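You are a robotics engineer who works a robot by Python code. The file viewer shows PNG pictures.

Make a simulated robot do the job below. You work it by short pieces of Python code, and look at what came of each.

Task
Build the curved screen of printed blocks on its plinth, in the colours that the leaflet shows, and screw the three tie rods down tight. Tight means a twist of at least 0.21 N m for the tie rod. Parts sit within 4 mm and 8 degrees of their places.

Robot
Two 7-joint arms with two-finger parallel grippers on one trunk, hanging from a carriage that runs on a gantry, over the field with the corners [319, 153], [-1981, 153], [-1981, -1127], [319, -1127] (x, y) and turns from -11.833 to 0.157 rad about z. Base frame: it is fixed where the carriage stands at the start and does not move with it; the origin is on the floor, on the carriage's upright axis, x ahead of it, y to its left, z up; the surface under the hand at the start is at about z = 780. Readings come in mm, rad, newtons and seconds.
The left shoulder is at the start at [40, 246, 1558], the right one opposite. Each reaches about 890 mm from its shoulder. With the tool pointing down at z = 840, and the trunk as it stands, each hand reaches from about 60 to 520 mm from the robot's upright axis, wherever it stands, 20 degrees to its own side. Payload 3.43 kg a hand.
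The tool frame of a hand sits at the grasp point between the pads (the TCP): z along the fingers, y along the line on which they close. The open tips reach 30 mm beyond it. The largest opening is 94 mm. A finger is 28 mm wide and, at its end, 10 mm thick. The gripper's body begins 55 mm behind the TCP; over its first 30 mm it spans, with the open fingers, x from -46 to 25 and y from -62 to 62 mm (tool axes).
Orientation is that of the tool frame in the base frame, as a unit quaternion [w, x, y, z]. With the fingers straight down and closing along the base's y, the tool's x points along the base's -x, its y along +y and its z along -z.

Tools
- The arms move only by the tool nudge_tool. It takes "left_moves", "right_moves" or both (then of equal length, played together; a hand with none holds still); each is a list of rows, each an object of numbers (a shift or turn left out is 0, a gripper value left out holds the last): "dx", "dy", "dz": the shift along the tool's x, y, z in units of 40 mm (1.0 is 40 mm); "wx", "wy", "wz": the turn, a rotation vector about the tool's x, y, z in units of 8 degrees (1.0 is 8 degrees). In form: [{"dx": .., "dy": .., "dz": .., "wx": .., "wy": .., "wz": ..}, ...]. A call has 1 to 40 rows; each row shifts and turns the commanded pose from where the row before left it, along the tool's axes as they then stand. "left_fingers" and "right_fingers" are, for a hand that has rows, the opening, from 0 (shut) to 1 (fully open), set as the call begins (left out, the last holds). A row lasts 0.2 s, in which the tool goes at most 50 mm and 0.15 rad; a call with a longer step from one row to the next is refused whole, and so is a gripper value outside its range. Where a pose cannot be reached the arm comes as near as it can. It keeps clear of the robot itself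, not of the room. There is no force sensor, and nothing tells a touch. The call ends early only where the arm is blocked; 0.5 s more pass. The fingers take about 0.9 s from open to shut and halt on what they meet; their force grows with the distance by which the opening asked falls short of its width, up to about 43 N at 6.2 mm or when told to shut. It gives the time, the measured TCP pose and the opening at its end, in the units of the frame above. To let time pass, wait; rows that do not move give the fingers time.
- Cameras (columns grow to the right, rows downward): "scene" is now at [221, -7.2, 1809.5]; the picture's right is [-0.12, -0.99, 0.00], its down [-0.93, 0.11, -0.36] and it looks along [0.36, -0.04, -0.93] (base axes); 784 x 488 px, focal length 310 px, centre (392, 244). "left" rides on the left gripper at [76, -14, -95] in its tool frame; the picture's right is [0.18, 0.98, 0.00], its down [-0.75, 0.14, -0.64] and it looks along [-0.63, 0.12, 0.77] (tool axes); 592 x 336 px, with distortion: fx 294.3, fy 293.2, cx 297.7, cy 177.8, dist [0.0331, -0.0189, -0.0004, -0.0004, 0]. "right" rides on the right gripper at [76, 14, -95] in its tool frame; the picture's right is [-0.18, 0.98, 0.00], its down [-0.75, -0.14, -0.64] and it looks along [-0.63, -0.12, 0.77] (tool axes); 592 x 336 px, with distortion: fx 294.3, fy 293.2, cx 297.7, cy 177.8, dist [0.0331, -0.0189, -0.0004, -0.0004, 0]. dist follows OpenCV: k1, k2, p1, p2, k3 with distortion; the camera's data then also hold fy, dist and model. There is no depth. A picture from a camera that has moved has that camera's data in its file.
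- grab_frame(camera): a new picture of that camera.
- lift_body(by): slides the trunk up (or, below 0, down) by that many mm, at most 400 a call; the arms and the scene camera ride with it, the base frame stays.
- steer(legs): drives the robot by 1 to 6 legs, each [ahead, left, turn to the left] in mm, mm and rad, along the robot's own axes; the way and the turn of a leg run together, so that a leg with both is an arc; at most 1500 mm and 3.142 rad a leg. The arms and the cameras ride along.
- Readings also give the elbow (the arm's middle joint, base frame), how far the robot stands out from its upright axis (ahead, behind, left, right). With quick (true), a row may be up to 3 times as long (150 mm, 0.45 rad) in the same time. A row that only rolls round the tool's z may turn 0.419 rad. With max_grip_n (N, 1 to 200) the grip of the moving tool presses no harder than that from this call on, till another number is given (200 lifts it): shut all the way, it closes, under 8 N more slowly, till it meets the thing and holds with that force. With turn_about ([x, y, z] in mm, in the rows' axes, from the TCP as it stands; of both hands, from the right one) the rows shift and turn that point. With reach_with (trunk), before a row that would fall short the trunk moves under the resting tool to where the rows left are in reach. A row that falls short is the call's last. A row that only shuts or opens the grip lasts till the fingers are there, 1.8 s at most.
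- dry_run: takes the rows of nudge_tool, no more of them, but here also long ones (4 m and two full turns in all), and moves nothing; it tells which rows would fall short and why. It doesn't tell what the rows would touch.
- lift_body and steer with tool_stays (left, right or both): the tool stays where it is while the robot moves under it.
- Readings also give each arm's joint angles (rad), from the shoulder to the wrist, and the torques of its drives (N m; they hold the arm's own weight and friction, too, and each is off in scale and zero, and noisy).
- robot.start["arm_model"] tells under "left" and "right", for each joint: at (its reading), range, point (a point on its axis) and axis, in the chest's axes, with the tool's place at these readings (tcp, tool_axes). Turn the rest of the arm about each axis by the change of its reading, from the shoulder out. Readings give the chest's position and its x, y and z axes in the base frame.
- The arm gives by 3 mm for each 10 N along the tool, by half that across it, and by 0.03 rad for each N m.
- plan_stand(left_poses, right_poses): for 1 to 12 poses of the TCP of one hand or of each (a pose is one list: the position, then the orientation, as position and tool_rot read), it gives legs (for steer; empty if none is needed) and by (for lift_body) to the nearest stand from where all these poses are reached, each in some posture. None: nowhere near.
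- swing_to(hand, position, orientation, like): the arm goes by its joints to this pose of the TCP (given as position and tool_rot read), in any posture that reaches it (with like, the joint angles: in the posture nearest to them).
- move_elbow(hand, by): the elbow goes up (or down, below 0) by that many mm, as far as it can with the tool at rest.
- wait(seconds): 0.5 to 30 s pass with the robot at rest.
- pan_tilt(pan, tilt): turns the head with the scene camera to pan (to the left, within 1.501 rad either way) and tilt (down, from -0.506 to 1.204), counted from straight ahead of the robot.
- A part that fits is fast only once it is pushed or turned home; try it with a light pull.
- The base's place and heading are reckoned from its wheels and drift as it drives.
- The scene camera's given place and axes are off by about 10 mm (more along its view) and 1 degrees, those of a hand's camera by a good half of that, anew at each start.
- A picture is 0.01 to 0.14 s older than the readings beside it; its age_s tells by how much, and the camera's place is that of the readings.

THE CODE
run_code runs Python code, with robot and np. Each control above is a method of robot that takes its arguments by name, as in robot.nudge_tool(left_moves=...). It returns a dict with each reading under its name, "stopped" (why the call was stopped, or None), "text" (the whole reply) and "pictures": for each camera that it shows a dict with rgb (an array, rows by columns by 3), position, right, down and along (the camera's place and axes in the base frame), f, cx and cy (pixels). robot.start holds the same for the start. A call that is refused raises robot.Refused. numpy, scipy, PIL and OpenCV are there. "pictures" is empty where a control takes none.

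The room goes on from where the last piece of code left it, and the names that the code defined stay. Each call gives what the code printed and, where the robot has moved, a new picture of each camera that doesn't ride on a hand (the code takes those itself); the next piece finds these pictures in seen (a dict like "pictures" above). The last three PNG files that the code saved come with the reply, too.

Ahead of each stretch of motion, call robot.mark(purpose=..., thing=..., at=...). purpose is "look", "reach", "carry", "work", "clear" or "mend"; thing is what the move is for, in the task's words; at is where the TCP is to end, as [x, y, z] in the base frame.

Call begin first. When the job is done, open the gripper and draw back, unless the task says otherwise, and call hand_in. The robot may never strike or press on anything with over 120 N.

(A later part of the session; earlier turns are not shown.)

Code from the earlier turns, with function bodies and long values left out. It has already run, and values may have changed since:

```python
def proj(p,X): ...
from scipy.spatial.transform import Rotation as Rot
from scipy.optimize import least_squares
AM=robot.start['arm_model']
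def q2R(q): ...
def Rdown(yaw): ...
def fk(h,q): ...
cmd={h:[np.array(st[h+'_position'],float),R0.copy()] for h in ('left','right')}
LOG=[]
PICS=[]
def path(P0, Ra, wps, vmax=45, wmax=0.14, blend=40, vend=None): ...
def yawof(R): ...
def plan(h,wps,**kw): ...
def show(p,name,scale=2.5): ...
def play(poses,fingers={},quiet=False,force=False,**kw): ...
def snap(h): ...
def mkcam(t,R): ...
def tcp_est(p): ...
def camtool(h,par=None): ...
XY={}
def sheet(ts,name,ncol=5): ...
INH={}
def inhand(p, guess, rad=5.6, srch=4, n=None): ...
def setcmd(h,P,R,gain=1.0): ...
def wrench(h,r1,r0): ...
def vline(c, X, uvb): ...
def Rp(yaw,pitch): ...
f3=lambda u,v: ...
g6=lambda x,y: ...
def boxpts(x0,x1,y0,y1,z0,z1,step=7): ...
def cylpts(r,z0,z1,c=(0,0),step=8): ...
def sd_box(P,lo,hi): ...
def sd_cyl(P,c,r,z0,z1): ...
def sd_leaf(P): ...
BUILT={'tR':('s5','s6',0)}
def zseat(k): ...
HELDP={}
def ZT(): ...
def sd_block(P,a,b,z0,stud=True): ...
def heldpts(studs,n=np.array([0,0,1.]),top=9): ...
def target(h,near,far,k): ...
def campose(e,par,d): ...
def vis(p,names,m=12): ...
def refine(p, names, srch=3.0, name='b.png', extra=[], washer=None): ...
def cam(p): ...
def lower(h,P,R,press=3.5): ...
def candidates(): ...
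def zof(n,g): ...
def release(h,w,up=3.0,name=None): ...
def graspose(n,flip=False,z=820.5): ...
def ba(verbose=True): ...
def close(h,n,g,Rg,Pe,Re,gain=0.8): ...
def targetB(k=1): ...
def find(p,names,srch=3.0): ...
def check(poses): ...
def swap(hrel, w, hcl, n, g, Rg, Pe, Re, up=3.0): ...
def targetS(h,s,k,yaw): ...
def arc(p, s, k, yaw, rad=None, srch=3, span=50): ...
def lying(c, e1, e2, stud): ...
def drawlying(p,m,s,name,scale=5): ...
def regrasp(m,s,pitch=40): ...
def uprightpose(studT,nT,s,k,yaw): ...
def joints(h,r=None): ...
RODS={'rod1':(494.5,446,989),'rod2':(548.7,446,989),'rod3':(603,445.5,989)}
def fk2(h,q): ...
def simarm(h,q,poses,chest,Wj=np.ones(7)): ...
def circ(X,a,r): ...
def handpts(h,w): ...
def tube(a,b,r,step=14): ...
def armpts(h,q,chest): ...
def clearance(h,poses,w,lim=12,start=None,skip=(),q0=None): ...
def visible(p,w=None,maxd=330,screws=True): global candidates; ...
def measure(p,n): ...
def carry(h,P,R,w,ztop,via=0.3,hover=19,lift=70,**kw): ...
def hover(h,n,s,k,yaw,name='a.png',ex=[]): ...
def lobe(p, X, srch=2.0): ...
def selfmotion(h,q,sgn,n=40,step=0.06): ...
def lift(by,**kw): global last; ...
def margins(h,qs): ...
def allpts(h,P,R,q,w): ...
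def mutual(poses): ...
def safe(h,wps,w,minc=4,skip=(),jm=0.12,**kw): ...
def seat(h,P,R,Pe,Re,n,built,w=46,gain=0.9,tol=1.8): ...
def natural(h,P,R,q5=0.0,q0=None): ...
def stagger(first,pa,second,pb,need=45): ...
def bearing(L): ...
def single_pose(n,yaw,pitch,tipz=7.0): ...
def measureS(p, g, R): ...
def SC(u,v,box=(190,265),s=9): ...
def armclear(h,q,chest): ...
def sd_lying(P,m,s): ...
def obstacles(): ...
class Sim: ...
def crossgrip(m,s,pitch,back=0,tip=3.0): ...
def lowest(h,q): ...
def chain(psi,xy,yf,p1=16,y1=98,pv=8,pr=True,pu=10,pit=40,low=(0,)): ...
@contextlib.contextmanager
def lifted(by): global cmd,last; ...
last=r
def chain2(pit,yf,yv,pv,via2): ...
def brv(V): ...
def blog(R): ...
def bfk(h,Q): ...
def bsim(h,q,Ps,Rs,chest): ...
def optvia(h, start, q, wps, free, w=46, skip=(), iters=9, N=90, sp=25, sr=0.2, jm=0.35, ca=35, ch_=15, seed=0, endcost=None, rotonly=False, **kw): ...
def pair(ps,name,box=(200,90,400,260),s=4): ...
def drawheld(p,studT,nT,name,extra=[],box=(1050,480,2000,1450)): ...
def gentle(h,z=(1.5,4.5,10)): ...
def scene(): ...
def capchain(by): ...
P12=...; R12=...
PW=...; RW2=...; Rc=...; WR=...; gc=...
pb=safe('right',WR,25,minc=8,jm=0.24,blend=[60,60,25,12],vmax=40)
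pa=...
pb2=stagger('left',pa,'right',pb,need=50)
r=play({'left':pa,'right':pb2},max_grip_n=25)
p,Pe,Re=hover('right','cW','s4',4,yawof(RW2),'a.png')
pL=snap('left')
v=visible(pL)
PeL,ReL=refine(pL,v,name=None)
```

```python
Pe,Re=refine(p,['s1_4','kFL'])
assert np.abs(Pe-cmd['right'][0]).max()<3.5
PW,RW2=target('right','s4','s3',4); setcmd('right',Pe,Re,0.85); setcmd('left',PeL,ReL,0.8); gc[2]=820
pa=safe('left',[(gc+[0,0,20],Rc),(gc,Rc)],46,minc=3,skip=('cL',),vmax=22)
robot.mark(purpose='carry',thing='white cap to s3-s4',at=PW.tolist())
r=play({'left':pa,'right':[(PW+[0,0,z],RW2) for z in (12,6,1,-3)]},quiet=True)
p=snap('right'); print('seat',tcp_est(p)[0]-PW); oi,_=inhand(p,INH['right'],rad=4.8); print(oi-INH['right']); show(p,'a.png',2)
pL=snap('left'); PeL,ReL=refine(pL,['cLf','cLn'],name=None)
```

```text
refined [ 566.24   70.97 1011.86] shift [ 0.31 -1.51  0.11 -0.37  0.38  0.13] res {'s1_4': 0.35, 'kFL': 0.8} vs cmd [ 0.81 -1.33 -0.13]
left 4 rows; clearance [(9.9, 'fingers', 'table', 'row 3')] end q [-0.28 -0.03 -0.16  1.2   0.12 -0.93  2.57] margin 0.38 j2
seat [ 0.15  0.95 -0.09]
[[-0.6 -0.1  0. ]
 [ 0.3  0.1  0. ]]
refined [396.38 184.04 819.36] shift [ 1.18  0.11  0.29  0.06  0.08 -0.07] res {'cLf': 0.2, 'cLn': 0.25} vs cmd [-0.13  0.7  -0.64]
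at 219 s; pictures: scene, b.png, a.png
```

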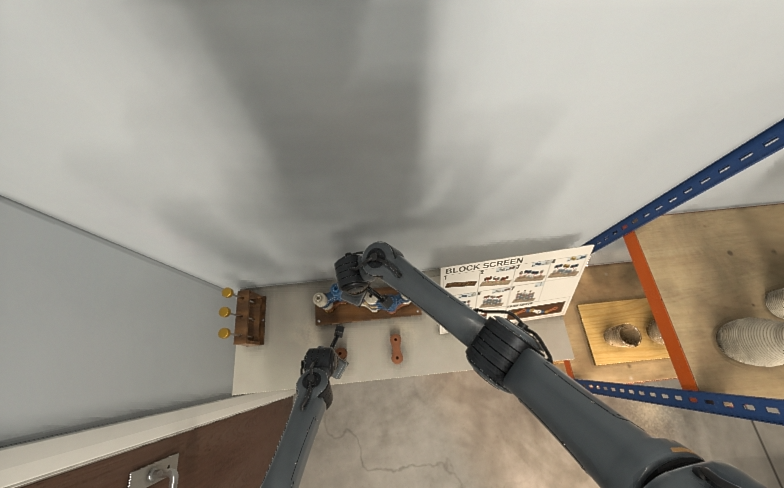

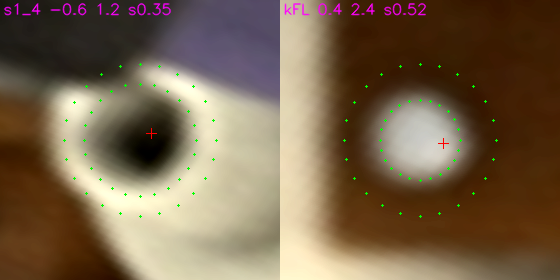

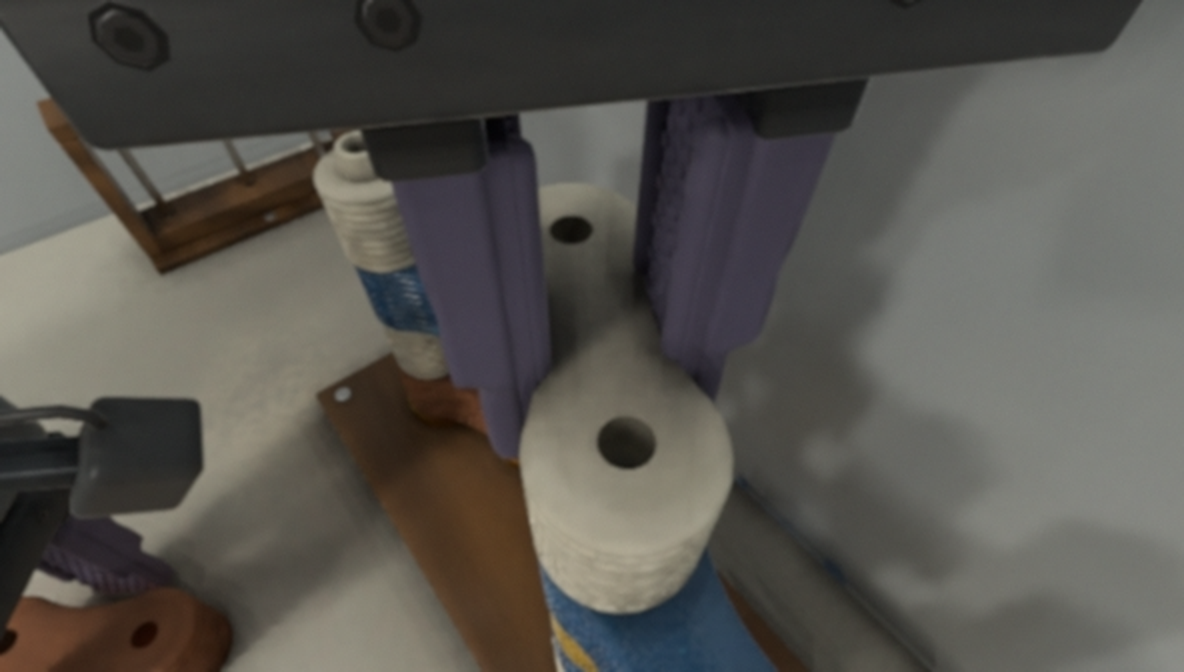

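```python
robot.mark(purpose='reach',thing='terracotta cap for s1-s2',at=gc.tolist())
pA=swap('right',46,'left','cL',gc,Rc,PeL,ReL); BUILT['cW']=('s3','s4',4)
sheet(measure(pA,'cL'),'b.png')
P12,R12=target('left','s2','s1',4); print(P12,yawof(R12))
gM,RM=graspose('cM',z=820)
Wr=[(PW+[0,0,47],RW2),(np.array([500,-15,1035.]),Rdown(30)),(gM+[10,-5,110],Rdown(5)),(gM+[0,0,45],RM)]
pb=safe('right',Wr,46,minc=4,jm=0.23,blend=[12,60,30]); print([q.round(2) for q in clearance.q[::2]])
```

```text
right open 45.7 | left gripped cL width 25.0 z 820.4
 in hand [[27.1, -0.1, 4.1], [-26.9, -0.1, 4.1]] L 53.6
[578.41 173.42 992.71] 114.34719839743175
right 11 rows; clearance [(7.8, 'fingers', 'cW', 'row 1')] end q [ 0.15  0.13 -1.06  1.12 -0.4  -1.05  1.41] margin 0.26 j2
[array([ 0.49, -0.14, -0.78,  0.97, -1.03, -1.28,  0.69]), array([ 0.3 , -0.11, -0.57,  1.23, -1.19, -1.5 ,  0.91]), array([ 0.13, -0.05, -0.51,  1.42, -1.15, -1.55,  1.08]), array([ 0.09,  0.11, -0.7 ,  1.46, -0.9 , -1.39,  1.28]), array([ 0.12,  0.18, -0.97,  1.31, -0.54, -1.18,  1.41]), array([ 0.15,  0.13, -1.06,  1.12, -0.4 , -1.05,  1.41])]
at 220 s; pictures: scene, b.png
```

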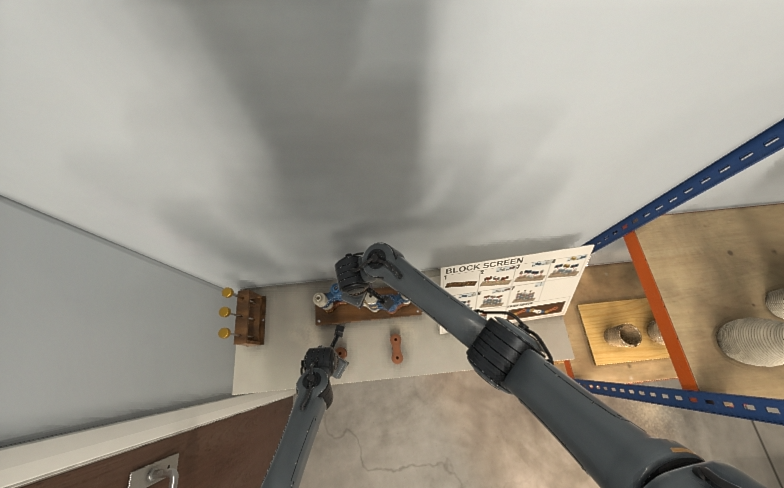

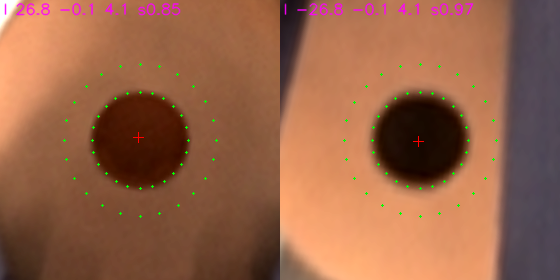

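```python
pre=gentle('left',(1,3,6,10)); pa=pre+path(pre[-1][0],Rc,[(gc+[8,14,22],Rc),(np.array([425,215,895.]),Rdown(138))],vmax=16,blend=15)
cl=clearance('left',pa,25,lim=20); print(len(pa),cl,margins('left',clearance.q).round(2)); print(mutual({'left':pa,'right':pb}))
assert mutual({'left':pa,'right':pb})[0]>30
robot.mark(purpose='carry',thing='terracotta cap to s1-s2',at=P12.tolist())
r=play({'left':pa,'right':pb}); assert r['left_width']>20,'lost'
pR=snap('right'); v=visible(pR); print(v); PeR,ReR=refine(pR,['cMf','cMn']); show(pR,'a.png',2)
```

```text
11 [(0.8, 'held', 'table', 'row 0'), (10.9, 'fingers', 'table', 'row 0')] [0.8  0.37 2.4  1.   1.33 0.84 0.45]
(np.float64(74.9), 0)
left pos [424.2 215.9 894.9] d [-0.8  0.9 -0.1] drot(deg) [-0.04 -0.11 -0.09] yaw 137.9 w 25.4 elb [105.7, 250.1, 1256.0] q [-0.351, 0.028, -0.117, 1.515, 0.038, -1.162, 2.491]
right pos [413.9  -5.7 862.7] d [-1.29  2.34 -2.3 ] drot(deg) [-0.12 -0.11 -0.23] yaw -0.9 w 45.7 elb [259.7, -259.7, 1253.8] q [0.14, 0.119, -1.047, 1.105, -0.361, -1.047, 1.375]
 t 222.9 chest [153.5, -0.5, 1585.3] stopped None
['cMf', 'cMn']
refined [414.25  -6.96 862.82] shift [-0.04 -0.83  0.2  -0.04 -0.04 -0.12] res {'cMf': 0.2, 'cMn': 0.1} vs cmd [-0.95  1.08 -2.18]
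at 223 s; pictures: scene, b.png, a.png
```

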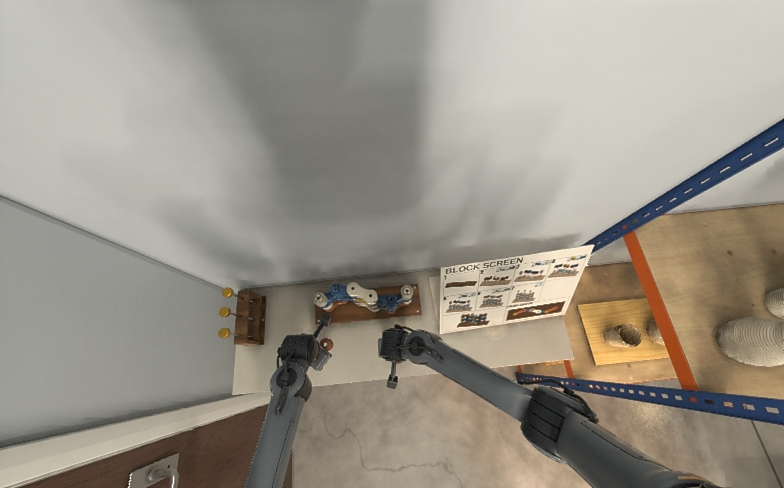

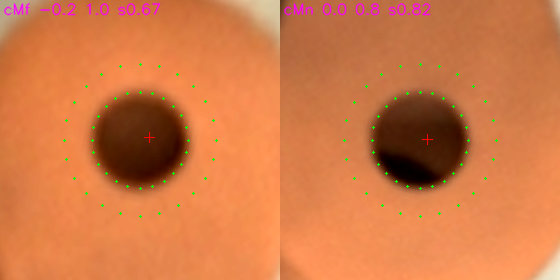

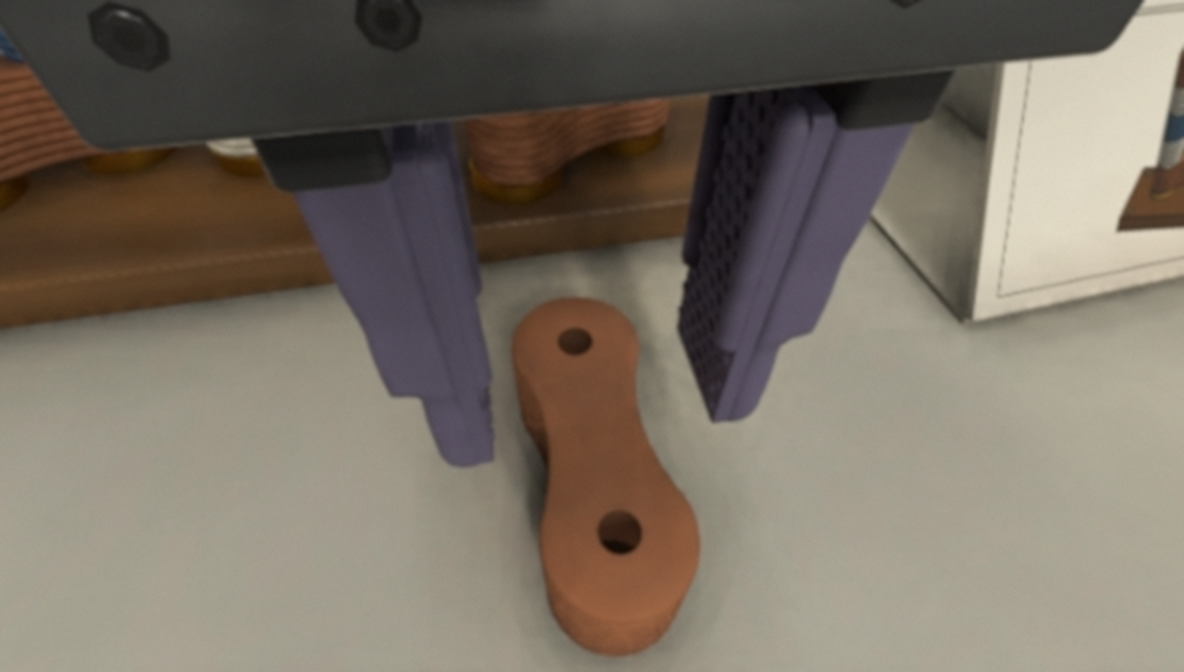

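```python
setcmd('right',PeR,ReR,0.8)
pb=safe('right',[(gM+[0,0,20],RM),(gM,RM)],46,minc=3,skip=('cM',),vmax=22)
pa=safe('left',[(np.array([460,205,1015.]),Rdown(124)),(P12+[-40,8,48],R12),(P12+[0,0,40],R12),(P12+[0,0,19],R12)],25,minc=8,jm=0.24,vmax=36,blend=[50,25,12]); print(clearance('left',pa,25,lim=20),mutual({'left':pa,'right':pb}))
r=play({'left':pa,'right':pb})
p,Pe,Re=hover('left','cL','s2',4,yawof(R12),'a.png')
pR=snap('right'); PeR,ReR=refine(pR,['cMf','cMn'],name=None)
```

```text
right 2 rows; clearance [(9.9, 'fingers', 'table', 'row 1')] end q [ 0.19  0.03 -1.09  0.85 -0.3  -0.89  1.33] margin 0.43 j2
left 9 rows; clearance [] end q [ 0.    0.   -0.16  1.53 -0.13 -1.53  2.29] margin 0.40 j6
[(13.4, 'held', 'bLF', 'row 8'), (13.4, 'held', 'wS2', 'row 8'), (15.4, 'camera', 'wall', 'row 7'), (18.6, 'held', 'cW', 'row 7')] (np.float64(113.3), 0)
left pos [ 578.4  175.1 1013.6] d [-0.01  1.68  1.89] drot(deg) [-0.03  0.16 -0.01] yaw 114.3 w 25.0 elb [227.1, 240.1, 1244.6] q [0.002, 0.0, -0.176, 1.534, -0.049, -1.536, 2.218]
right pos [416.6  -7.7 820.4] d [1.41 0.34 0.4 ] drot(deg) [-0.12 -0.11 -0.12] yaw -0.8 w 45.7 elb [269.1, -228.2, 1253.7] q [0.188, 0.031, -1.087, 0.845, -0.284, -0.888, 1.318]
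 t 225.1 chest [153.5, -0.4, 1585.3] stopped None
 in hand [[27.0, 0.1, 4.1], [-27.0, -0.1, 4.1]] L 53.5
no marks [-0.48  0.95  1.78]
 rim offset [0.4 2.7] 0.36
refined [415.17  -8.27 820.28] shift [-0.58 -0.48  0.25 -0.   -0.08 -0.09] res {'cMf': 0.15, 'cMn': 0.1} vs cmd [-0.02 -0.23  0.28]
at 225 s; pictures: scene, b.png, a.png
```

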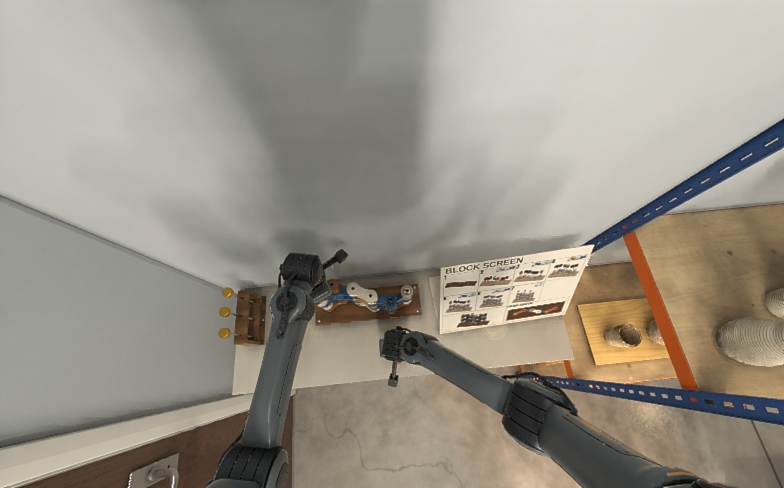

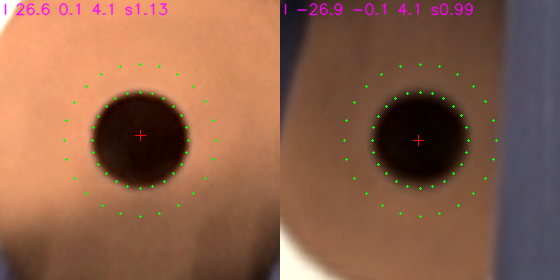

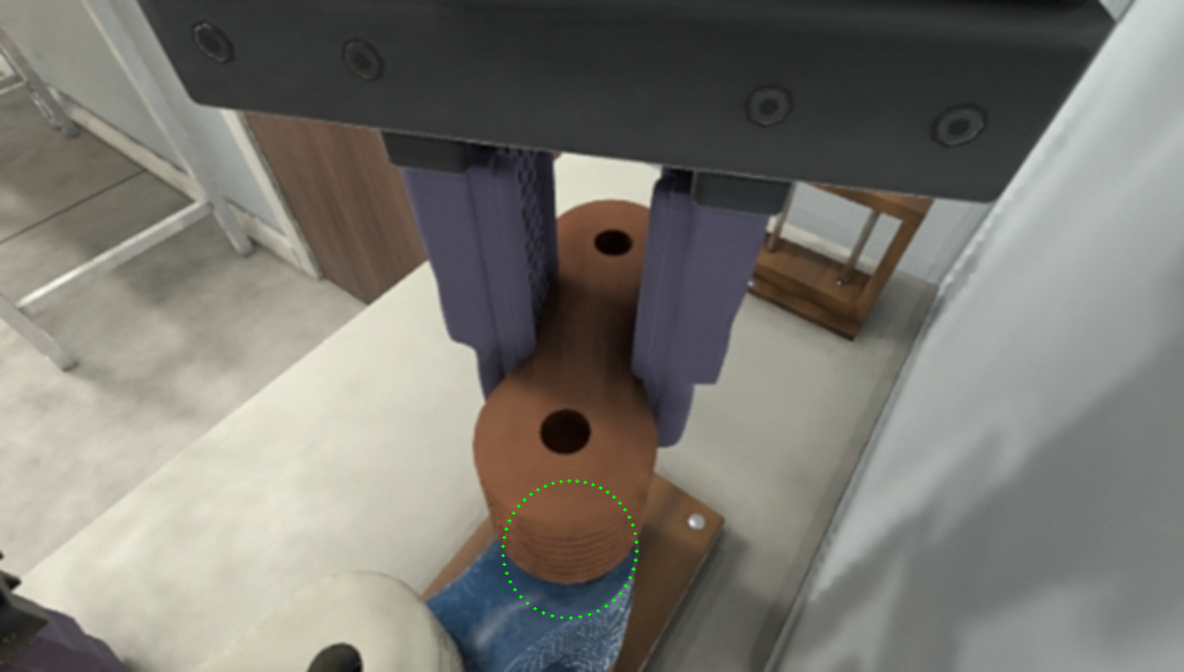

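```python
Pe,Re=refine(p,['kBL'])
assert np.abs(Pe-cmd['left'][0]).max()<3.5
P12,R12=target('left','s2','s1',4); setcmd('left',Pe,Re,0.85)
robot.mark(purpose='carry',thing='terracotta cap to s1-s2',at=P12.tolist())
p=lower('left',P12,R12,3.0); dz=tcp_est(p)[0][2]-P12[2]; oi,_=inhand(p,INH['left'],rad=4.8); print(oi-INH['left']); show(p,'a.png',2)
assert abs(dz)<1.8 and np.abs(oi-INH['left']).max()<1.3
robot.mark(purpose='reach',thing='terracotta cap for s5-s6',at=gM.tolist())
pA=swap('left',46,'right','cM',gM,RM,PeR,ReR); BUILT['cL']=('s1','s2',4)
sheet(measure(pA,'cM'),'c.png')
```

```text
refined [ 578.42  173.69 1013.36] shift [ 0.49 -0.67 -0.13 -0.18 -0.11 -0.05] res {'kBL': 0.15} vs cmd [0.01 0.28 1.65]
left seat: est-target [-0.02  0.83  0.13]
[[-0.4 -0.1  0. ]
 [ 0.2 -0.   0. ]]
left open 45.8 | right gripped cM width 25.9 z 820.2
 in hand [[27.4, -0.1, 3.9], [-26.6, -0.2, 3.9]] L 53.7
at 227 s; pictures: scene, b.png, a.png, c.png
```

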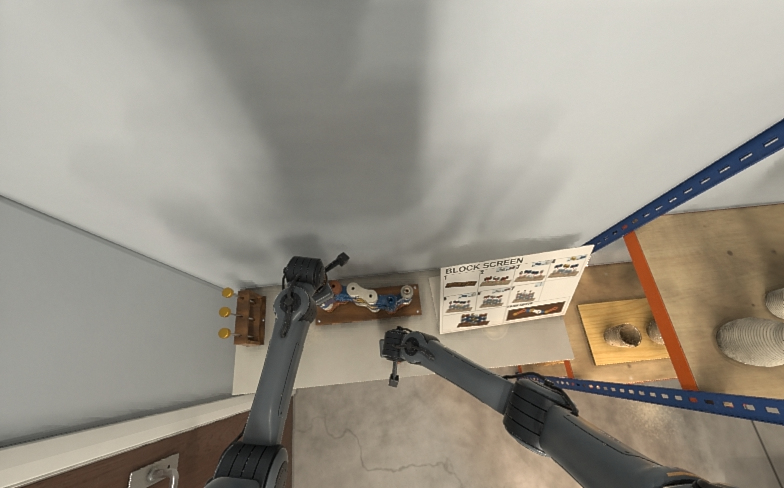

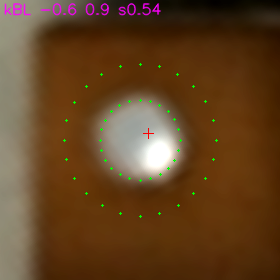

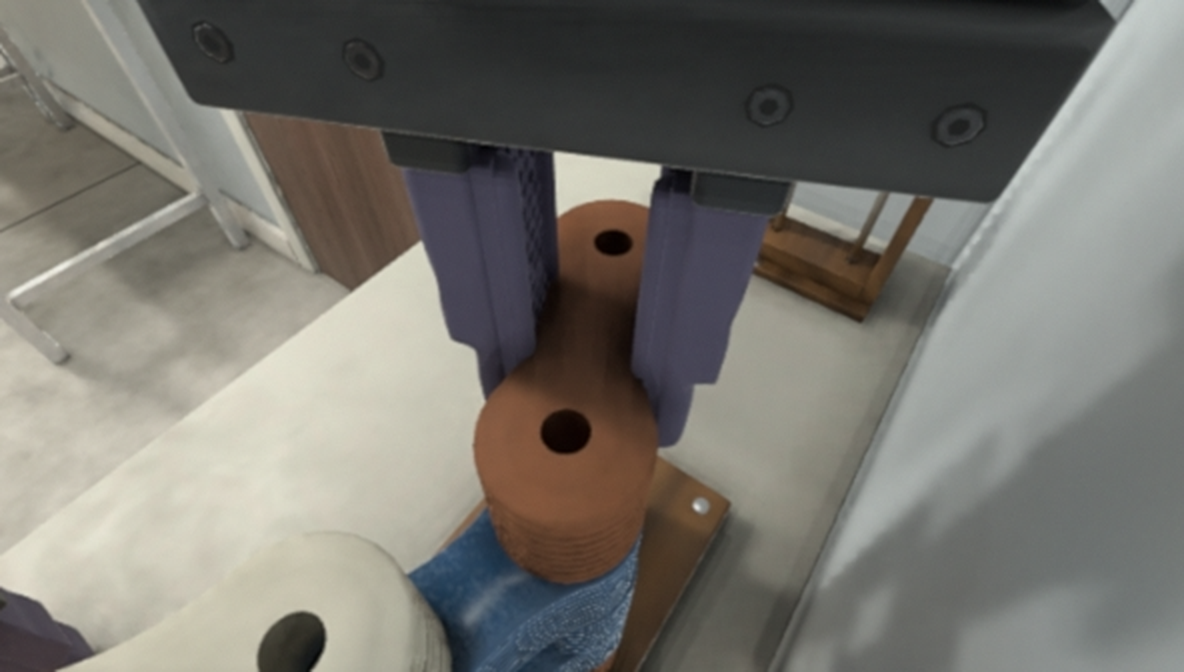

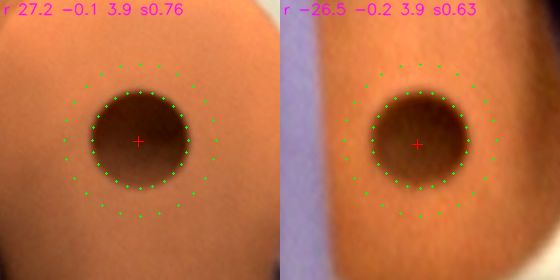

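```python
for i in (50,51,69,70): r=LOG[i][0]; print(i,np.round(r['left_joint angles'],3),round(yawof(q2R(r['left_tool_rot'])),1),r['left_joint torques'])
# pictures in which the rod heads or feet are seen from near
out=[]
for p in PICS:
    if p.get('hand') not in('left','right') or 'left_position' not in p['r']: continue
    try: c=cam(p)
    except Exception: continue
    X=np.array([548.7,446,984.]); d=X-c['position']; 
    if d@c['along']/np.linalg.norm(d)>0.7:
        u,v=proj(c,X)[0]
        if 10<u<582 and 10<v<(235 if True else 326): out.append((round(np.linalg.norm(d)),p['id'],p['hand'],round(u),round(v)))
print(sorted(out))
print(last['text'])
```

```text
50 [-0.12  0.28 -0.28  1.46 -0.67 -1.19  0.95] -0.1 [6.63, 2.09, 1.6, 7.19, -0.1, 0.0, -0.05]
51 [-0.05  0.37 -0.4   1.44 -0.79 -1.12  0.79] -22.4 [7.48, 2.67, 2.69, 7.11, -0.08, -0.07, -0.06]
69 [ 0.08  0.35 -0.22  1.2  -0.38 -1.15  1.81] 72.4 [11.04, 5.42, 2.96, 6.77, 0.27, -0.03, -0.05]
70 [ 0.08  0.39 -0.25  1.21 -0.42 -1.1   1.74] 63.2 [10.23, 6.03, 3.37, 6.77, 0.24, -0.03, -0.07]
[]
clock: 227.3
left_position: [577.1, 174.3, 992.0]
left_tool_rot: [0.0, 0.84, -0.542, 0.0]
left_width: 45.8
left_joint angles: [0.01, 0.002, -0.185, 1.466, -0.037, -1.475, 2.215]
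left_joint torques: [10.16, -1.45, -0.57, 7.97, 0.0, 0.11, -0.04]
left_elbow: [224.5, 241.7, 1247.0]
right_position: [417.0, -8.1, 820.2]
right_tool_rot: [0.001, 0.004, 1.0, 0.002]
right_width: 25.9
right_joint angles: [0.187, 0.037, -1.086, 0.853, -0.29, -0.883, 1.314]
right_joint torques: [7.1, -5.7, 2.07, 5.39, 0.09, -0.12, 0.04]
right_elbow: [272.8, -230.7, 1256.6]
left joints allow a turn about the tool's z of: [6.283, -1.745]
right joints allow a turn about the tool's z of: [1.571, -5.934]
trunk travel left (down, up): [-739.0, 42.0]
robot x, y, heading: [157.9, 1.1, 0.008]
stands out: [493.0, 94.0, 304.0, 317.0]
chest position: [154.2, -0.3, 1585.5]
chest axes: [[1.0, 0.003, 0.0001], [-0.003, 1.0, 0.0], [-0.0001, 0.0, 1.0]]
head pan, tilt: [-0.117, 1.201]
at 227 s; pictures: none, as the robot has not moved
```

```python
def rodpts(top=19.5,L=199):  # in the tool frame
    return np.vstack([cylpts(15,top,top+11,step=6),cylpts(3,top+11,top+L,step=8)])
def stroke(h,P,y0,y1,step=20,dz=0):
    n=int(np.ceil(abs(y1-y0)/step)); return [(P+[0,0,dz*i/n],Rdown(y0+(y1-y0)*i/n)) for i in range(1,n+1)]
H0=dict(HELDP)
def rodchain(by,rod,s,yaw,h='left'):
  with lifted(by):
    S=Sim('left'); X=np.array(RODS[rod],float); g=X+[0,0,19.5]; R=Rdown(yaw); HELDP.pop('left',None)
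    S.go('reach',[(S.P+[0,0,max(0,45-by)],None),(np.array([540,330,1070.]),R),(g+[0,0,35],R),(g,R)],40,skip=(rod,),blend=[10,50,15])
    HELDP['left']=rodpts(); T_=np.r_[XY[s],988+218.5+6]
    S.go('out',[(g+[0,0,125],R)],30,skip=(rod,'rack'))
    S.go('carry',[(np.array([X[0],400,1200.]),R),(T_+[0,40,8],R),(T_,R)],30,skip=(rod,'rack'))
    HELDP.pop('left'); S.go('down',[(np.r_[XY[s],1026],R)],30,skip=(rod,))
    ps=stroke('left',S.P,yaw,-130,15); ch=np.array(last['chest position']); qs=simarm('left',S.q,ps,ch)
    for (P,R_),q in list(zip(ps,qs))[1::2]: print('     yaw %4.0f'%yawof(R_),q.round(2),'m %.2f'%margins('left',[q]).min(),armclear('left',q,ch))
for by in (0,40):
    print('=== trunk +',by); rodchain(by,'rod1','s1',100)
print('=== s5'); rodchain(40,'rod2','s5',100)
```

```text
=== trunk + 0
reach      10 [-0.07 -0.03  0.64  1.6  -0.34 -1.53  1.44] m 0.32 j2 [(4.8, 'fingers', 'cL', 'row 1'), (6.4, 'fingers', 'rod2', 'row 9')]
out        4 [ 0.02 -0.13  0.74  1.94 -0.37 -1.88  1.35] m 0.12 j6 [(11.4, 'fingers', 'rod2', 'row 0')]
carry      8 [-0.13 -0.03  0.33  2.13  0.03 -2.01  1.37] m 0.00 j6 [(5.6, 'held', 'cL', 'row 7')]
down       6 [-0.05  0.01 -0.13  1.62  0.02 -1.58  1.86] m 0.00 j6 [(7.6, 'fingers', 'cL', 'row 5')]
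     yaw   71 [-0.04  0.   -0.08  1.62 -0.21 -1.58  1.54] m 0.40 (53.0, 'wall')
     yaw   42 [-0.03 -0.   -0.04  1.6  -0.45 -1.57  1.23] m 0.40 (48.0, 'wall')
     yaw   14 [-0.01 -0.    0.01  1.58 -0.69 -1.57  0.92] m 0.40 (45.0, 'wall')
     yaw  -15 [ 0.03  0.    0.04  1.54 -0.93 -1.57  0.63] m 0.40 (44.0, 'wall')
     yaw  -44 [ 0.07  0.02  0.05  1.49 -1.17 -1.56  0.35] m 0.30 (46.0, 'wall')
     yaw  -72 [ 0.13  0.06  0.02  1.43 -1.39 -1.52  0.1 ] m 0.08 (50.0, 'wall')
     yaw -101 [ 0.15  0.09 -0.02  1.41 -1.46 -1.48 -0.3 ] m 0.00 (53.0, 'wall')
     yaw -130 [ 0.15  0.09 -0.02  1.41 -1.46 -1.48 -0.8 ] m 0.00 (53.0, 'wall')
=== trunk + 40
reach      9 [-0.08  0.03  0.6   1.46 -0.41 -1.4   1.56] m 0.36 j2 [(6.4, 'fingers', 'rod2', 'row 8')]
out        4 [ 0.01 -0.13  0.77  1.84 -0.5  -1.78  1.46] m 0.23 j6 [(11.4, 'fingers', 'rod2', 'row 0')]
carry      8 [ 0.   -0.1  -0.02  1.97 -0.25 -1.99  1.99] m 0.00 j6 [(5.6, 'held', 'cL', 'row 7')]
down       6 [-0.02  0.03 -0.11  1.49 -0.23 -1.46  2.08] m 0.08 j6 [(7.6, 'fingers', 'cL', 'row 5')]
     yaw   71 [-0.    0.06 -0.09  1.47 -0.48 -1.45  1.81] m 0.46 (47.0, 'wall')
     yaw   42 [ 0.03  0.09 -0.1   1.44 -0.72 -1.43  1.55] m 0.49 (44.0, 'wall')
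     yaw   14 [ 0.08  0.15 -0.14  1.39 -0.94 -1.38  1.3 ] m 0.53 (45.0, 'wall')
     yaw  -15 [ 0.15  0.22 -0.24  1.35 -1.12 -1.29  1.05] m 0.35 (49.0, 'wall')
     yaw  -44 [ 0.23  0.31 -0.4   1.32 -1.21 -1.17  0.76] m 0.26 (55.0, 'wall')
     yaw  -72 [ 0.31  0.39 -0.56  1.32 -1.23 -1.05  0.41] m 0.23 (53.0, 'wall')
     yaw -101 [ 0.38  0.45 -0.72  1.32 -1.23 -0.95  0.01] m 0.24 (44.0, 'wall')
     yaw -130 [ 0.45  0.49 -0.86  1.32 -1.21 -0.86 -0.4 ] m 0.26 (37.0, 'wall')
=== s5
reach      9 [ 0.05  0.1   0.51  1.31 -0.37 -1.39  1.6 ] m 0.38 j2 [(6.4, 'fingers', 'rod1', 'row 8'), (6.4, 'fingers', 'rod3', 'row 8')]
out        4 [ 0.09 -0.03  0.67  1.69 -0.46 -1.77  1.53] m 0.24 j6 [(11.4, 'fingers', 'rod1', 'row 0'), (11.4, 'fingers', 'rod3', 'row 0')]
carry      13 [ 0.07 -0.18 -0.48  1.8  -0.34 -1.97  2.55] m 0.00 j6 [(5.1, 'held', 'cL', 'row 6'), (11.0, 'held', 'cW', 'row 11')]
down       6 [ 0.13 -0.04 -0.61  1.3  -0.3  -1.43  2.65] m 0.10 j6 []
     yaw   71 [ 0.18 -0.03 -0.61  1.28 -0.54 -1.41  2.39] m 0.38 (72.0, 'wall')
     yaw   42 [ 0.24 -0.   -0.64  1.23 -0.77 -1.37  2.14] m 0.40 (78.0, 'wall')
     yaw   14 [ 0.32  0.02 -0.72  1.18 -0.97 -1.29  1.89] m 0.42 (81.0, 'wall')
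     yaw  -15 [ 0.42  0.05 -0.86  1.13 -1.1  -1.17  1.61] m 0.36 (63.0, 'wall')
     yaw  -44 [ 0.52  0.08 -1.02  1.11 -1.16 -1.04  1.28] m 0.30 (48.0, 'wall')
     yaw  -72 [ 0.61  0.1  -1.18  1.11 -1.18 -0.91  0.91] m 0.29 (39.0, 'wall')
     yaw -101 [ 0.7   0.11 -1.33  1.11 -1.17 -0.8   0.52] m 0.29 (33.0, 'wall')
     yaw -130 [ 0.78  0.11 -1.47  1.12 -1.15 -0.69  0.12] m 0.31 (31.0, 'wall')
at 227 s; pictures: none, as the robot has not moved
```

```python
HELDP.pop('left',None)
def ikq(h,P,R,ch,q0,j=2,val=None):
    rg=np.array(AM[h]['range'])
    def f(q):
        p,Rc,_=fk(h,q); return np.r_[p+ch-P,200*Rot.from_matrix(Rc@R.T).as_rotvec(),0 if val is None else 50*(q[j]-val)]
    s_=least_squares(f,np.clip(q0,rg[:,0]+.01,rg[:,1]-.01),bounds=(rg[:,0],rg[:,1])); return s_.x,np.linalg.norm(s_.fun)
ch=np.array([154.,0,1626])
for s in ('s1','s5'):
  for z,yaw,pitch in ((1212,100,0),(1212,0,0),(1187,100,0),(1210,0,20),(1208,0,30)):
    print(s,z,yaw,pitch)
    for q2 in (0,0.3,0.6,0.9):
        q,e=ikq('left',np.r_[XY[s],z],Rp(yaw,pitch),ch,[0.1,q2,-0.3,1.9,0,-1.8,1.+yaw/60],1,q2)
        print('    ',q.round(2),'err %.1f'%e,'elbow',(fk('left',q)[2][3]+ch).round(0),armclear('left',q,ch))
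```

```text
s1 1212 100 0
     [ 0.   -0.   -0.13  1.98  0.   -1.98  1.87] err 0.0 elbow [ 226.  242. 1287.] (59.0, 'wall')
     [ 0.09  0.25 -0.44  1.95  0.65 -2.01  1.57] err 3.3 elbow [ 253.  317. 1298.] (59.0, 'wall')
     [ 0.14  0.33 -0.56  1.95  0.86 -2.01  1.49] err 15.7 elbow [ 265.  341. 1307.] (62.0, 'wall')
     [ 0.17  0.39 -0.64  1.95  0.99 -2.01  1.44] err 28.8 elbow [ 274.  356. 1314.] (66.0, 'wall')
s1 1212 0 0
     [ 0.   -0.   -0.13  1.98  0.   -1.98  0.13] err 0.0 elbow [ 226.  242. 1287.] (59.0, 'wall')
     [ 0.09  0.25 -0.44  1.95  0.65 -2.01 -0.17] err 3.3 elbow [ 253.  317. 1298.] (59.0, 'wall')
     [ 0.14  0.33 -0.56  1.95  0.86 -2.01 -0.26] err 15.7 elbow [ 265.  341. 1307.] (62.0, 'wall')
     [ 0.17  0.39 -0.64  1.95  0.99 -2.01 -0.3 ] err 28.8 elbow [ 274.  356. 1314.] (66.0, 'wall')
s1 1187 100 0
     [-0.02  0.   -0.13  1.93 -0.01 -1.91  1.88] err 0.0 elbow [ 219.  242. 1287.] (59.0, 'wall')
     [ 0.14  0.3  -0.55  1.87  0.92 -1.99  1.41] err 0.0 elbow [ 265.  331. 1304.] (52.0, 'wall')
     [ 0.19  0.37 -0.67  1.86  1.11 -2.01  1.33] err 12.5 elbow [ 280.  349. 1314.] (54.0, 'wall')
     [ 0.22  0.4  -0.73  1.87  1.19 -2.01  1.31] err 26.6 elbow [ 286.  359. 1318.] (59.0, 'wall')
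s1 1210 0 20
     [-0.18  0.   -0.03  2.13 -0.49 -1.61  0.52] err 0.0 elbow [ 165.  245. 1287.] (113.0, 'wall')
     [-0.05  0.3  -0.51  2.1   0.88 -1.63 -0.29] err 0.0 elbow [ 204.  332. 1297.] (119.0, 'wall')
     [ 0.19  0.47 -0.85  2.05  1.47 -1.75 -0.54] err 7.1 elbow [ 272.  380. 1323.] (84.0, 'frame')
     [ 0.24  0.52 -0.93  2.05  1.47 -1.77 -0.46] err 20.6 elbow [ 284.  394. 1333.] (71.0, 'frame')
s1 1208 0 30
     [-0.19  0.   -0.37  2.13  1.11 -1.31 -0.82] err 0.0 elbow [ 159.  235. 1288.] (140.0, 'wall')
     [-0.24  0.3  -0.26  2.18 -0.17 -1.37  0.55] err 0.0 elbow [ 147.  339. 1302.] (143.0, 'wall')
     [ 0.09  0.6  -0.43  2.12 -1.2  -1.25  1.85] err 0.0 elbow [ 249.  427. 1343.] (38.0, 'frame')
     [ 0.73  0.9  -1.24  2.13 -1.09 -1.05  2.37] err 0.0 elbow [ 358.  493. 1459.] (-10.0, 'frame')
s5 1212 100 0
     [ 0.21 -0.   -0.78  1.8   0.38 -1.97  2.16] err 0.0 elbow [ 285.  224. 1299.] (76.0, 'wall')
     [ 0.34  0.08 -0.99  1.77  0.82 -2.01  1.93] err 11.3 elbow [ 322.  248. 1311.] (87.0, 'wall')
     [ 0.36  0.1  -1.03  1.77  0.89 -2.01  1.9 ] err 25.8 elbow [ 328.  254. 1313.] (91.0, 'wall')
     [ 0.37  0.12 -1.06  1.78  0.94 -2.01  1.88] err 40.3 elbow [ 332.  259. 1315.] (96.0, 'wall')
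s5 1212 0 0
     [ 0.21 -0.   -0.78  1.8   0.38 -1.97  0.42] err 0.0 elbow [ 285.  224. 1299.] (76.0, 'wall')
     [ 0.34  0.08 -0.99  1.77  0.82 -2.01  0.19] err 11.3 elbow [ 322.  248. 1311.] (87.0, 'wall')
     [ 0.36  0.1  -1.03  1.77  0.89 -2.01  0.16] err 25.8 elbow [ 328.  254. 1313.] (91.0, 'wall')
     [ 0.37  0.12 -1.06  1.78  0.94 -2.01  0.14] err 40.3 elbow [ 332.  259. 1315.] (96.0, 'wall')
s5 1187 100 0
     [ 0.18 -0.   -0.78  1.74  0.41 -1.9   2.13] err 0.0 elbow [ 278.  224. 1297.] (77.0, 'wall')
     [ 0.4   0.09 -1.1   1.67  1.12 -2.01  1.73] err 10.7 elbow [ 340.  249. 1319.] (92.0, 'wall')
     [ 0.41  0.1  -1.12  1.68  1.14 -2.01  1.73] err 25.4 elbow [ 341.  253. 1319.] (95.0, 'wall')
     [ 0.42  0.11 -1.14  1.69  1.16 -2.01  1.73] err 40.1 elbow [ 343.  256. 1320.] (98.0, 'wall')
s5 1210 0 20
     [ 0.09  0.   -0.6   1.9  -0.91 -1.75  1.48] err 0.0 elbow [ 251.  229. 1291.] (139.0, 'wall')
     [ 0.38  0.25 -1.23  1.91  0.76 -1.74  0.48] err 2.6 elbow [ 329.  301. 1319.] (141.0, 'wall')
     [ 0.38  0.26 -1.23  1.93  0.73 -1.73  0.52] err 17.3 elbow [ 329.  305. 1319.] (143.0, 'wall')
     [ 0.38  0.27 -1.24  1.94  0.71 -1.72  0.55] err 32.0 elbow [ 328.  309. 1320.] (146.0, 'wall')
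s5 1208 0 30
     [ 0.21  0.05 -0.7   1.85 -1.47 -1.73  2.15] err 2.7 elbow [ 288.  243. 1299.] (123.0, 'wall')
     [ 0.32  0.3  -1.03  1.97 -0.5  -1.61  1.55] err 0.0 elbow [ 314.  321. 1317.] (145.0, 'frame')
     [ 0.44  0.37 -1.31  1.98  0.27 -1.6   1.06] err 11.7 elbow [ 341.  341. 1334.] (133.0, 'frame')
     [ 0.45  0.39 -1.32  1.99  0.24 -1.59  1.09] err 26.3 elbow [ 342.  346. 1336.] (129.0, 'frame')
at 227 s; pictures: none, as the robot has not moved
```

```python
cT=mkcam(*camtool('left'))
def rodgrip(X,yaw,beta,deep):
    # head centre X; deep: how far the head centre sits behind the TCP along the tool
    R=Rp(yaw,beta); return np.array(X,float)+deep*R[:,2],R
for beta,deep in ((8,0),(10,0),(10,-8),(8,8),(6,14),(10,8),(12,14)):
    row=[]
    for s,yaw in (('s1',-8),('s3',-21),('s5',-36)):
        Hc=np.r_[XY[s],988+5+193.5]; P,R=rodgrip(Hc,yaw,beta,deep)
        v=proj(cT,np.array([R.T@(Hc-[0,0,193.5]-P),R.T@(np.r_[XY[s],988]-P)]))
        qs=[ikq('left',P,R,ch,[0.1,0,-0.3,1.9,q5,-1.8,0.3],4,q5)[0] for q5 in (-0.8,-0.4,0,0.4)]
        row.append('%s q6 %s q2 %s'%(s,[round(float(q[5]),2) for q in qs],[round(float(q[1]),2) for q in qs]))
    print('beta',beta,'deep',deep,'tip/hole px',v.round(0).tolist()); [print('     ',x) for x in row]
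```

```text
beta 8 deep 0 tip/hole px [[304.0, 14.0], [304.0, 12.0]]
      s1 q6 [-1.81, -1.78, -1.77, -1.78] q2 [-0.23, -0.11, 0.01, 0.12]
      s3 q6 [-1.8, -1.77, -1.76, -1.77] q2 [-0.21, -0.1, -0.0, 0.08]
      s5 q6 [-1.8, -1.76, -1.76, -1.76] q2 [-0.21, -0.11, -0.03, 0.03]
beta 10 deep 0 tip/hole px [[306.0, 5.0], [306.0, 3.0]]
      s1 q6 [-1.77, -1.74, -1.73, -1.74] q2 [-0.22, -0.1, 0.01, 0.12]
      s3 q6 [-1.76, -1.73, -1.72, -1.73] q2 [-0.19, -0.08, 0.01, 0.08]
      s5 q6 [-1.76, -1.73, -1.72, -1.73] q2 [-0.19, -0.09, -0.02, 0.03]
beta 10 deep -8 tip/hole px [[306.0, 3.0], [306.0, 1.0]]
      s1 q6 [-1.79, -1.76, -1.75, -1.76] q2 [-0.24, -0.11, 0.01, 0.13]
      s3 q6 [-1.79, -1.76, -1.75, -1.76] q2 [-0.21, -0.09, 0.0, 0.09]
      s5 q6 [-1.78, -1.75, -1.74, -1.75] q2 [-0.21, -0.1, -0.02, 0.04]
beta 8 deep 8 tip/hole px [[304.0, 16.0], [304.0, 14.0]]
      s1 q6 [-1.78, -1.75, -1.74, -1.75] q2 [-0.21, -0.1, 0.01, 0.11]
      s3 q6 [-1.78, -1.75, -1.74, -1.75] q2 [-0.19, -0.09, -0.0, 0.07]
      s5 q6 [-1.77, -1.74, -1.73, -1.74] q2 [-0.19, -0.1, -0.03, 0.02]
beta 6 deep 14 tip/hole px [[303.0, 26.0], [303.0, 24.0]]
      s1 q6 [-1.81, -1.77, -1.76, -1.77] q2 [-0.21, -0.1, 0.01, 0.11]
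      s3 q6 [-1.8, -1.77, -1.76, -1.77] q2 [-0.19, -0.09, -0.01, 0.07]
      s5 q6 [-1.79, -1.76, -1.75, -1.76] q2 [-0.2, -0.11, -0.04, 0.01]
beta 10 deep 8 tip/hole px [[306.0, 7.0], [306.0, 5.0]]
      s1 q6 [-1.74, -1.71, -1.7, -1.71] q2 [-0.19, -0.09, 0.01, 0.11]
      s3 q6 [-1.74, -1.71, -1.7, -1.71] q2 [-0.17, -0.07, 0.01, 0.07]
      s5 q6 [-1.73, -1.7, -1.7, -1.71] q2 [-0.17, -0.09, -0.02, 0.03]
beta 12 deep 14 tip/hole px [[308.0, -1.0], [308.0, -3.0]]
      s1 q6 [-1.68, -1.66, -1.65, -1.66] q2 [-0.16, -0.07, 0.01, 0.09]
      s3 q6 [-1.67, -1.65, -1.65, -1.65] q2 [-0.12, -0.05, 0.01, 0.06]
      s5 q6 [-1.67, -1.65, -1.64, -1.65] q2 [-0.13, -0.06, -0.01, 0.03]
at 227 s; pictures: none, as the robot has not moved
```

```python
def rodheld(beta,deep=-23,L=193.5):
    n=Rp(0,beta).T@np.array([0,0,-1.]); e1=np.cross([0,1.,0],n); e2=np.cross(n,e1); Hc=np.array([0,0,-deep])
    return Hc+np.vstack([cylpts(15,-5.5,5.5,step=6),cylpts(3,5.5,L,step=8)])@np.array([e1,e2,n])
def rodchain(S,rod,s,yp,yi,beta,y0=108,y1=-100,first=False):
    X=np.array(RODS[rod],float)-[0,0,5.5]; g,R=rodgrip(X,yp,beta,-23); HELDP.pop('left',None)
    S.go('reach',([] if first else [(S.P+[0,0,35],None)])+[(np.array([520,330,1070.]),Rp(125,beta*0.6)),(g+[0,0,35],R),(g,R)],40,skip=(rod,),blend=[50,15] if first else [10,50,15])
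    print('      near',clearance('left',[(g,R)],40,lim=25,start=(g+[0,0,1],R),q0=S.q,skip=(rod,)))
    HELDP['left']=rodheld(beta); T_,RT=rodgrip(np.r_[XY[s],988+8+193.5],yi,beta,-23)
    S.go('out',[(g+[0,0,125],R)],30,skip=(rod,'rack'))
    S.go('carry',[(np.array([520,380,1215.]),Rp((yp+yi)/2,beta)),(T_+[-40,20,8],RT),(T_,RT)],30,skip=(rod,'rack'))
    HELDP.pop('left'); B_,_=rodgrip(np.r_[XY[s],1002],yi,beta,-23); S.go('down',[(B_,RT)],30,skip=(rod,))
    print('      near',clearance('left',[(B_,RT)],40,lim=25,start=(B_+[0,0,1],RT),q0=S.q,skip=(rod,)))
    U_=np.r_[XY[s],1026]; S.go('upright',[(U_,Rdown(y0))],40,skip=(rod,))
    S.go('stroke',[(U_,Rdown((y0+y1)/2)),(U_,Rdown(y1))],30,skip=(rod,),blend=0.001) if False else None
    ps=stroke('left',U_,y0,y1,10); cl=clearance('left',ps,40,lim=25,start=(S.P,S.R),q0=S.q,skip=(rod,)); print('stroke    ',clearance.q[-1].round(2),'m %.2f'%margins('left',clearance.q).min(),cl[:4])
    S.P,S.R=ps[-1]; S.q=clearance.q[-1]
    ps=stroke('left',U_,y1,y0,10); S.q=simarm('left',S.q,ps,np.array(last['chest position']))[-1]; S.P,S.R=ps[-1]
with lifted(40):
    S=Sim('left')
    for k,(rod,s,yp,yi,b) in enumerate((('rod1','s1',165,148,-18),('rod2','s3',165,138,-18),('rod3','s5',185,122,-21))):
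        print('==',rod,s); rodchain(S,rod,s,yp,yi,b,first=k==0)
```

```text
== rod1 s1
reach      11 [ 0.14 -0.31  1.15  1.55 -0.17 -1.27  1.88] m 0.05 j2 []
      near [(20.4, 'fingers', 'rod2', 'row 0')]
out        4 [ 0.16 -0.38  1.09  1.93 -0.16 -1.6   1.92] m 0.02 j2 []
carry      9 [-0.17 -0.25  0.12  2.13 -0.13 -1.69  2.52] m 0.00 j2 [(7.6, 'held', 'cL', 'row 8')]
down       6 [-0.18 -0.21  0.19  1.62 -0.14 -1.18  2.47] m 0.15 j2 [(2.8, 'fingers', 'cL', 'row 5')]
      near [(5.3, 'fingers', 'cL', 'row 0')]
upright    7 [-0.02  0.03 -0.1   1.49 -0.27 -1.46  2.26] m 0.22 j2 [(5.4, 'fingers', 'cL', 'row 0')]
stroke     [ 0.41  0.47 -0.78  1.32 -1.22 -0.91  0.07] m 0.23 [(7.6, 'fingers', 'cL', 'row 1')]
== rod2 s3
reach      11 [ 0.13 -0.19  0.97  1.42 -0.24 -1.22  2.13] m 0.13 j2 []
      near [(15.5, 'fingers', 'rod1', 'row 0'), (20.7, 'fingers', 'rod3', 'row 0')]
out        4 [ 0.17 -0.28  0.97  1.81 -0.26 -1.57  2.16] m 0.12 j2 []
carry      11 [-0.12 -0.18 -0.16  2.03 -0.15 -1.68  2.67] m 0.01 j2 [(7.6, 'held', 'cW', 'row 10')]
down       6 [-0.13 -0.11 -0.13  1.53 -0.14 -1.16  2.65] m 0.23 j2 [(2.6, 'fingers', 'cW', 'row 5'), (9.5, 'fingers', 'cL', 'row 5')]
      near [(3.2, 'fingers', 'cW', 'row 0'), (5.9, 'fingers', 'cL', 'row 0'), (17.5, 'camera', 'wall', 'row 0')]
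upright    6 [ 0.09 -0.   -0.36  1.37 -0.24 -1.45  2.48] m 0.31 j2 [(4.1, 'fingers', 'cW', 'row 0'), (6.8, 'fingers', 'cL', 'row 0')]
stroke     [ 0.6   0.29 -1.07  1.18 -1.19 -0.85  0.28] m 0.27 [(7.6, 'fingers', 'cW', 'row 0'), (8.2, 'fingers', 'cL', 'row 9'), (13.1, 'arm', 'wall', 'row 20'), (21.9, 'body', 'wall', 'row 6')]
== rod3 s5
reach      16 [ 0.15 -0.16  0.8   1.35 -0.06 -1.06  2.46] m 0.13 j2 [(5.5, 'camera', 'wall', 'row 14')]
      near [(5.5, 'camera', 'wall', 'row 0'), (18.7, 'fingers', 'rod2', 'row 0')]
out        4 [ 0.11 -0.2   0.72  1.74 -0.   -1.4   2.49] m 0.20 j2 [(5.5, 'camera', 'wall', 'row 0')]
carry      14 [-0.15 -0.16 -0.43  2.01  0.05 -1.63  2.46] m 0.01 j2 [(10.8, 'camera', 'wall', 'row 0')]
down       6 [-0.17 -0.21 -0.26  1.5  -0.03 -1.12  2.36] m 0.19 j2 []
      near [(11.4, 'fingers', 'cW', 'row 0')]
upright    5 [ 0.09 -0.09 -0.63  1.31  0.15 -1.44  2.37] m 0.22 j2 []
stroke     [ 0.56  0.09 -1.09  1.11 -1.17 -0.99  0.36] m 0.29 [(8.2, 'fingers', 'cW', 'row 9')]
at 227 s; pictures: none, as the robot has not moved
```

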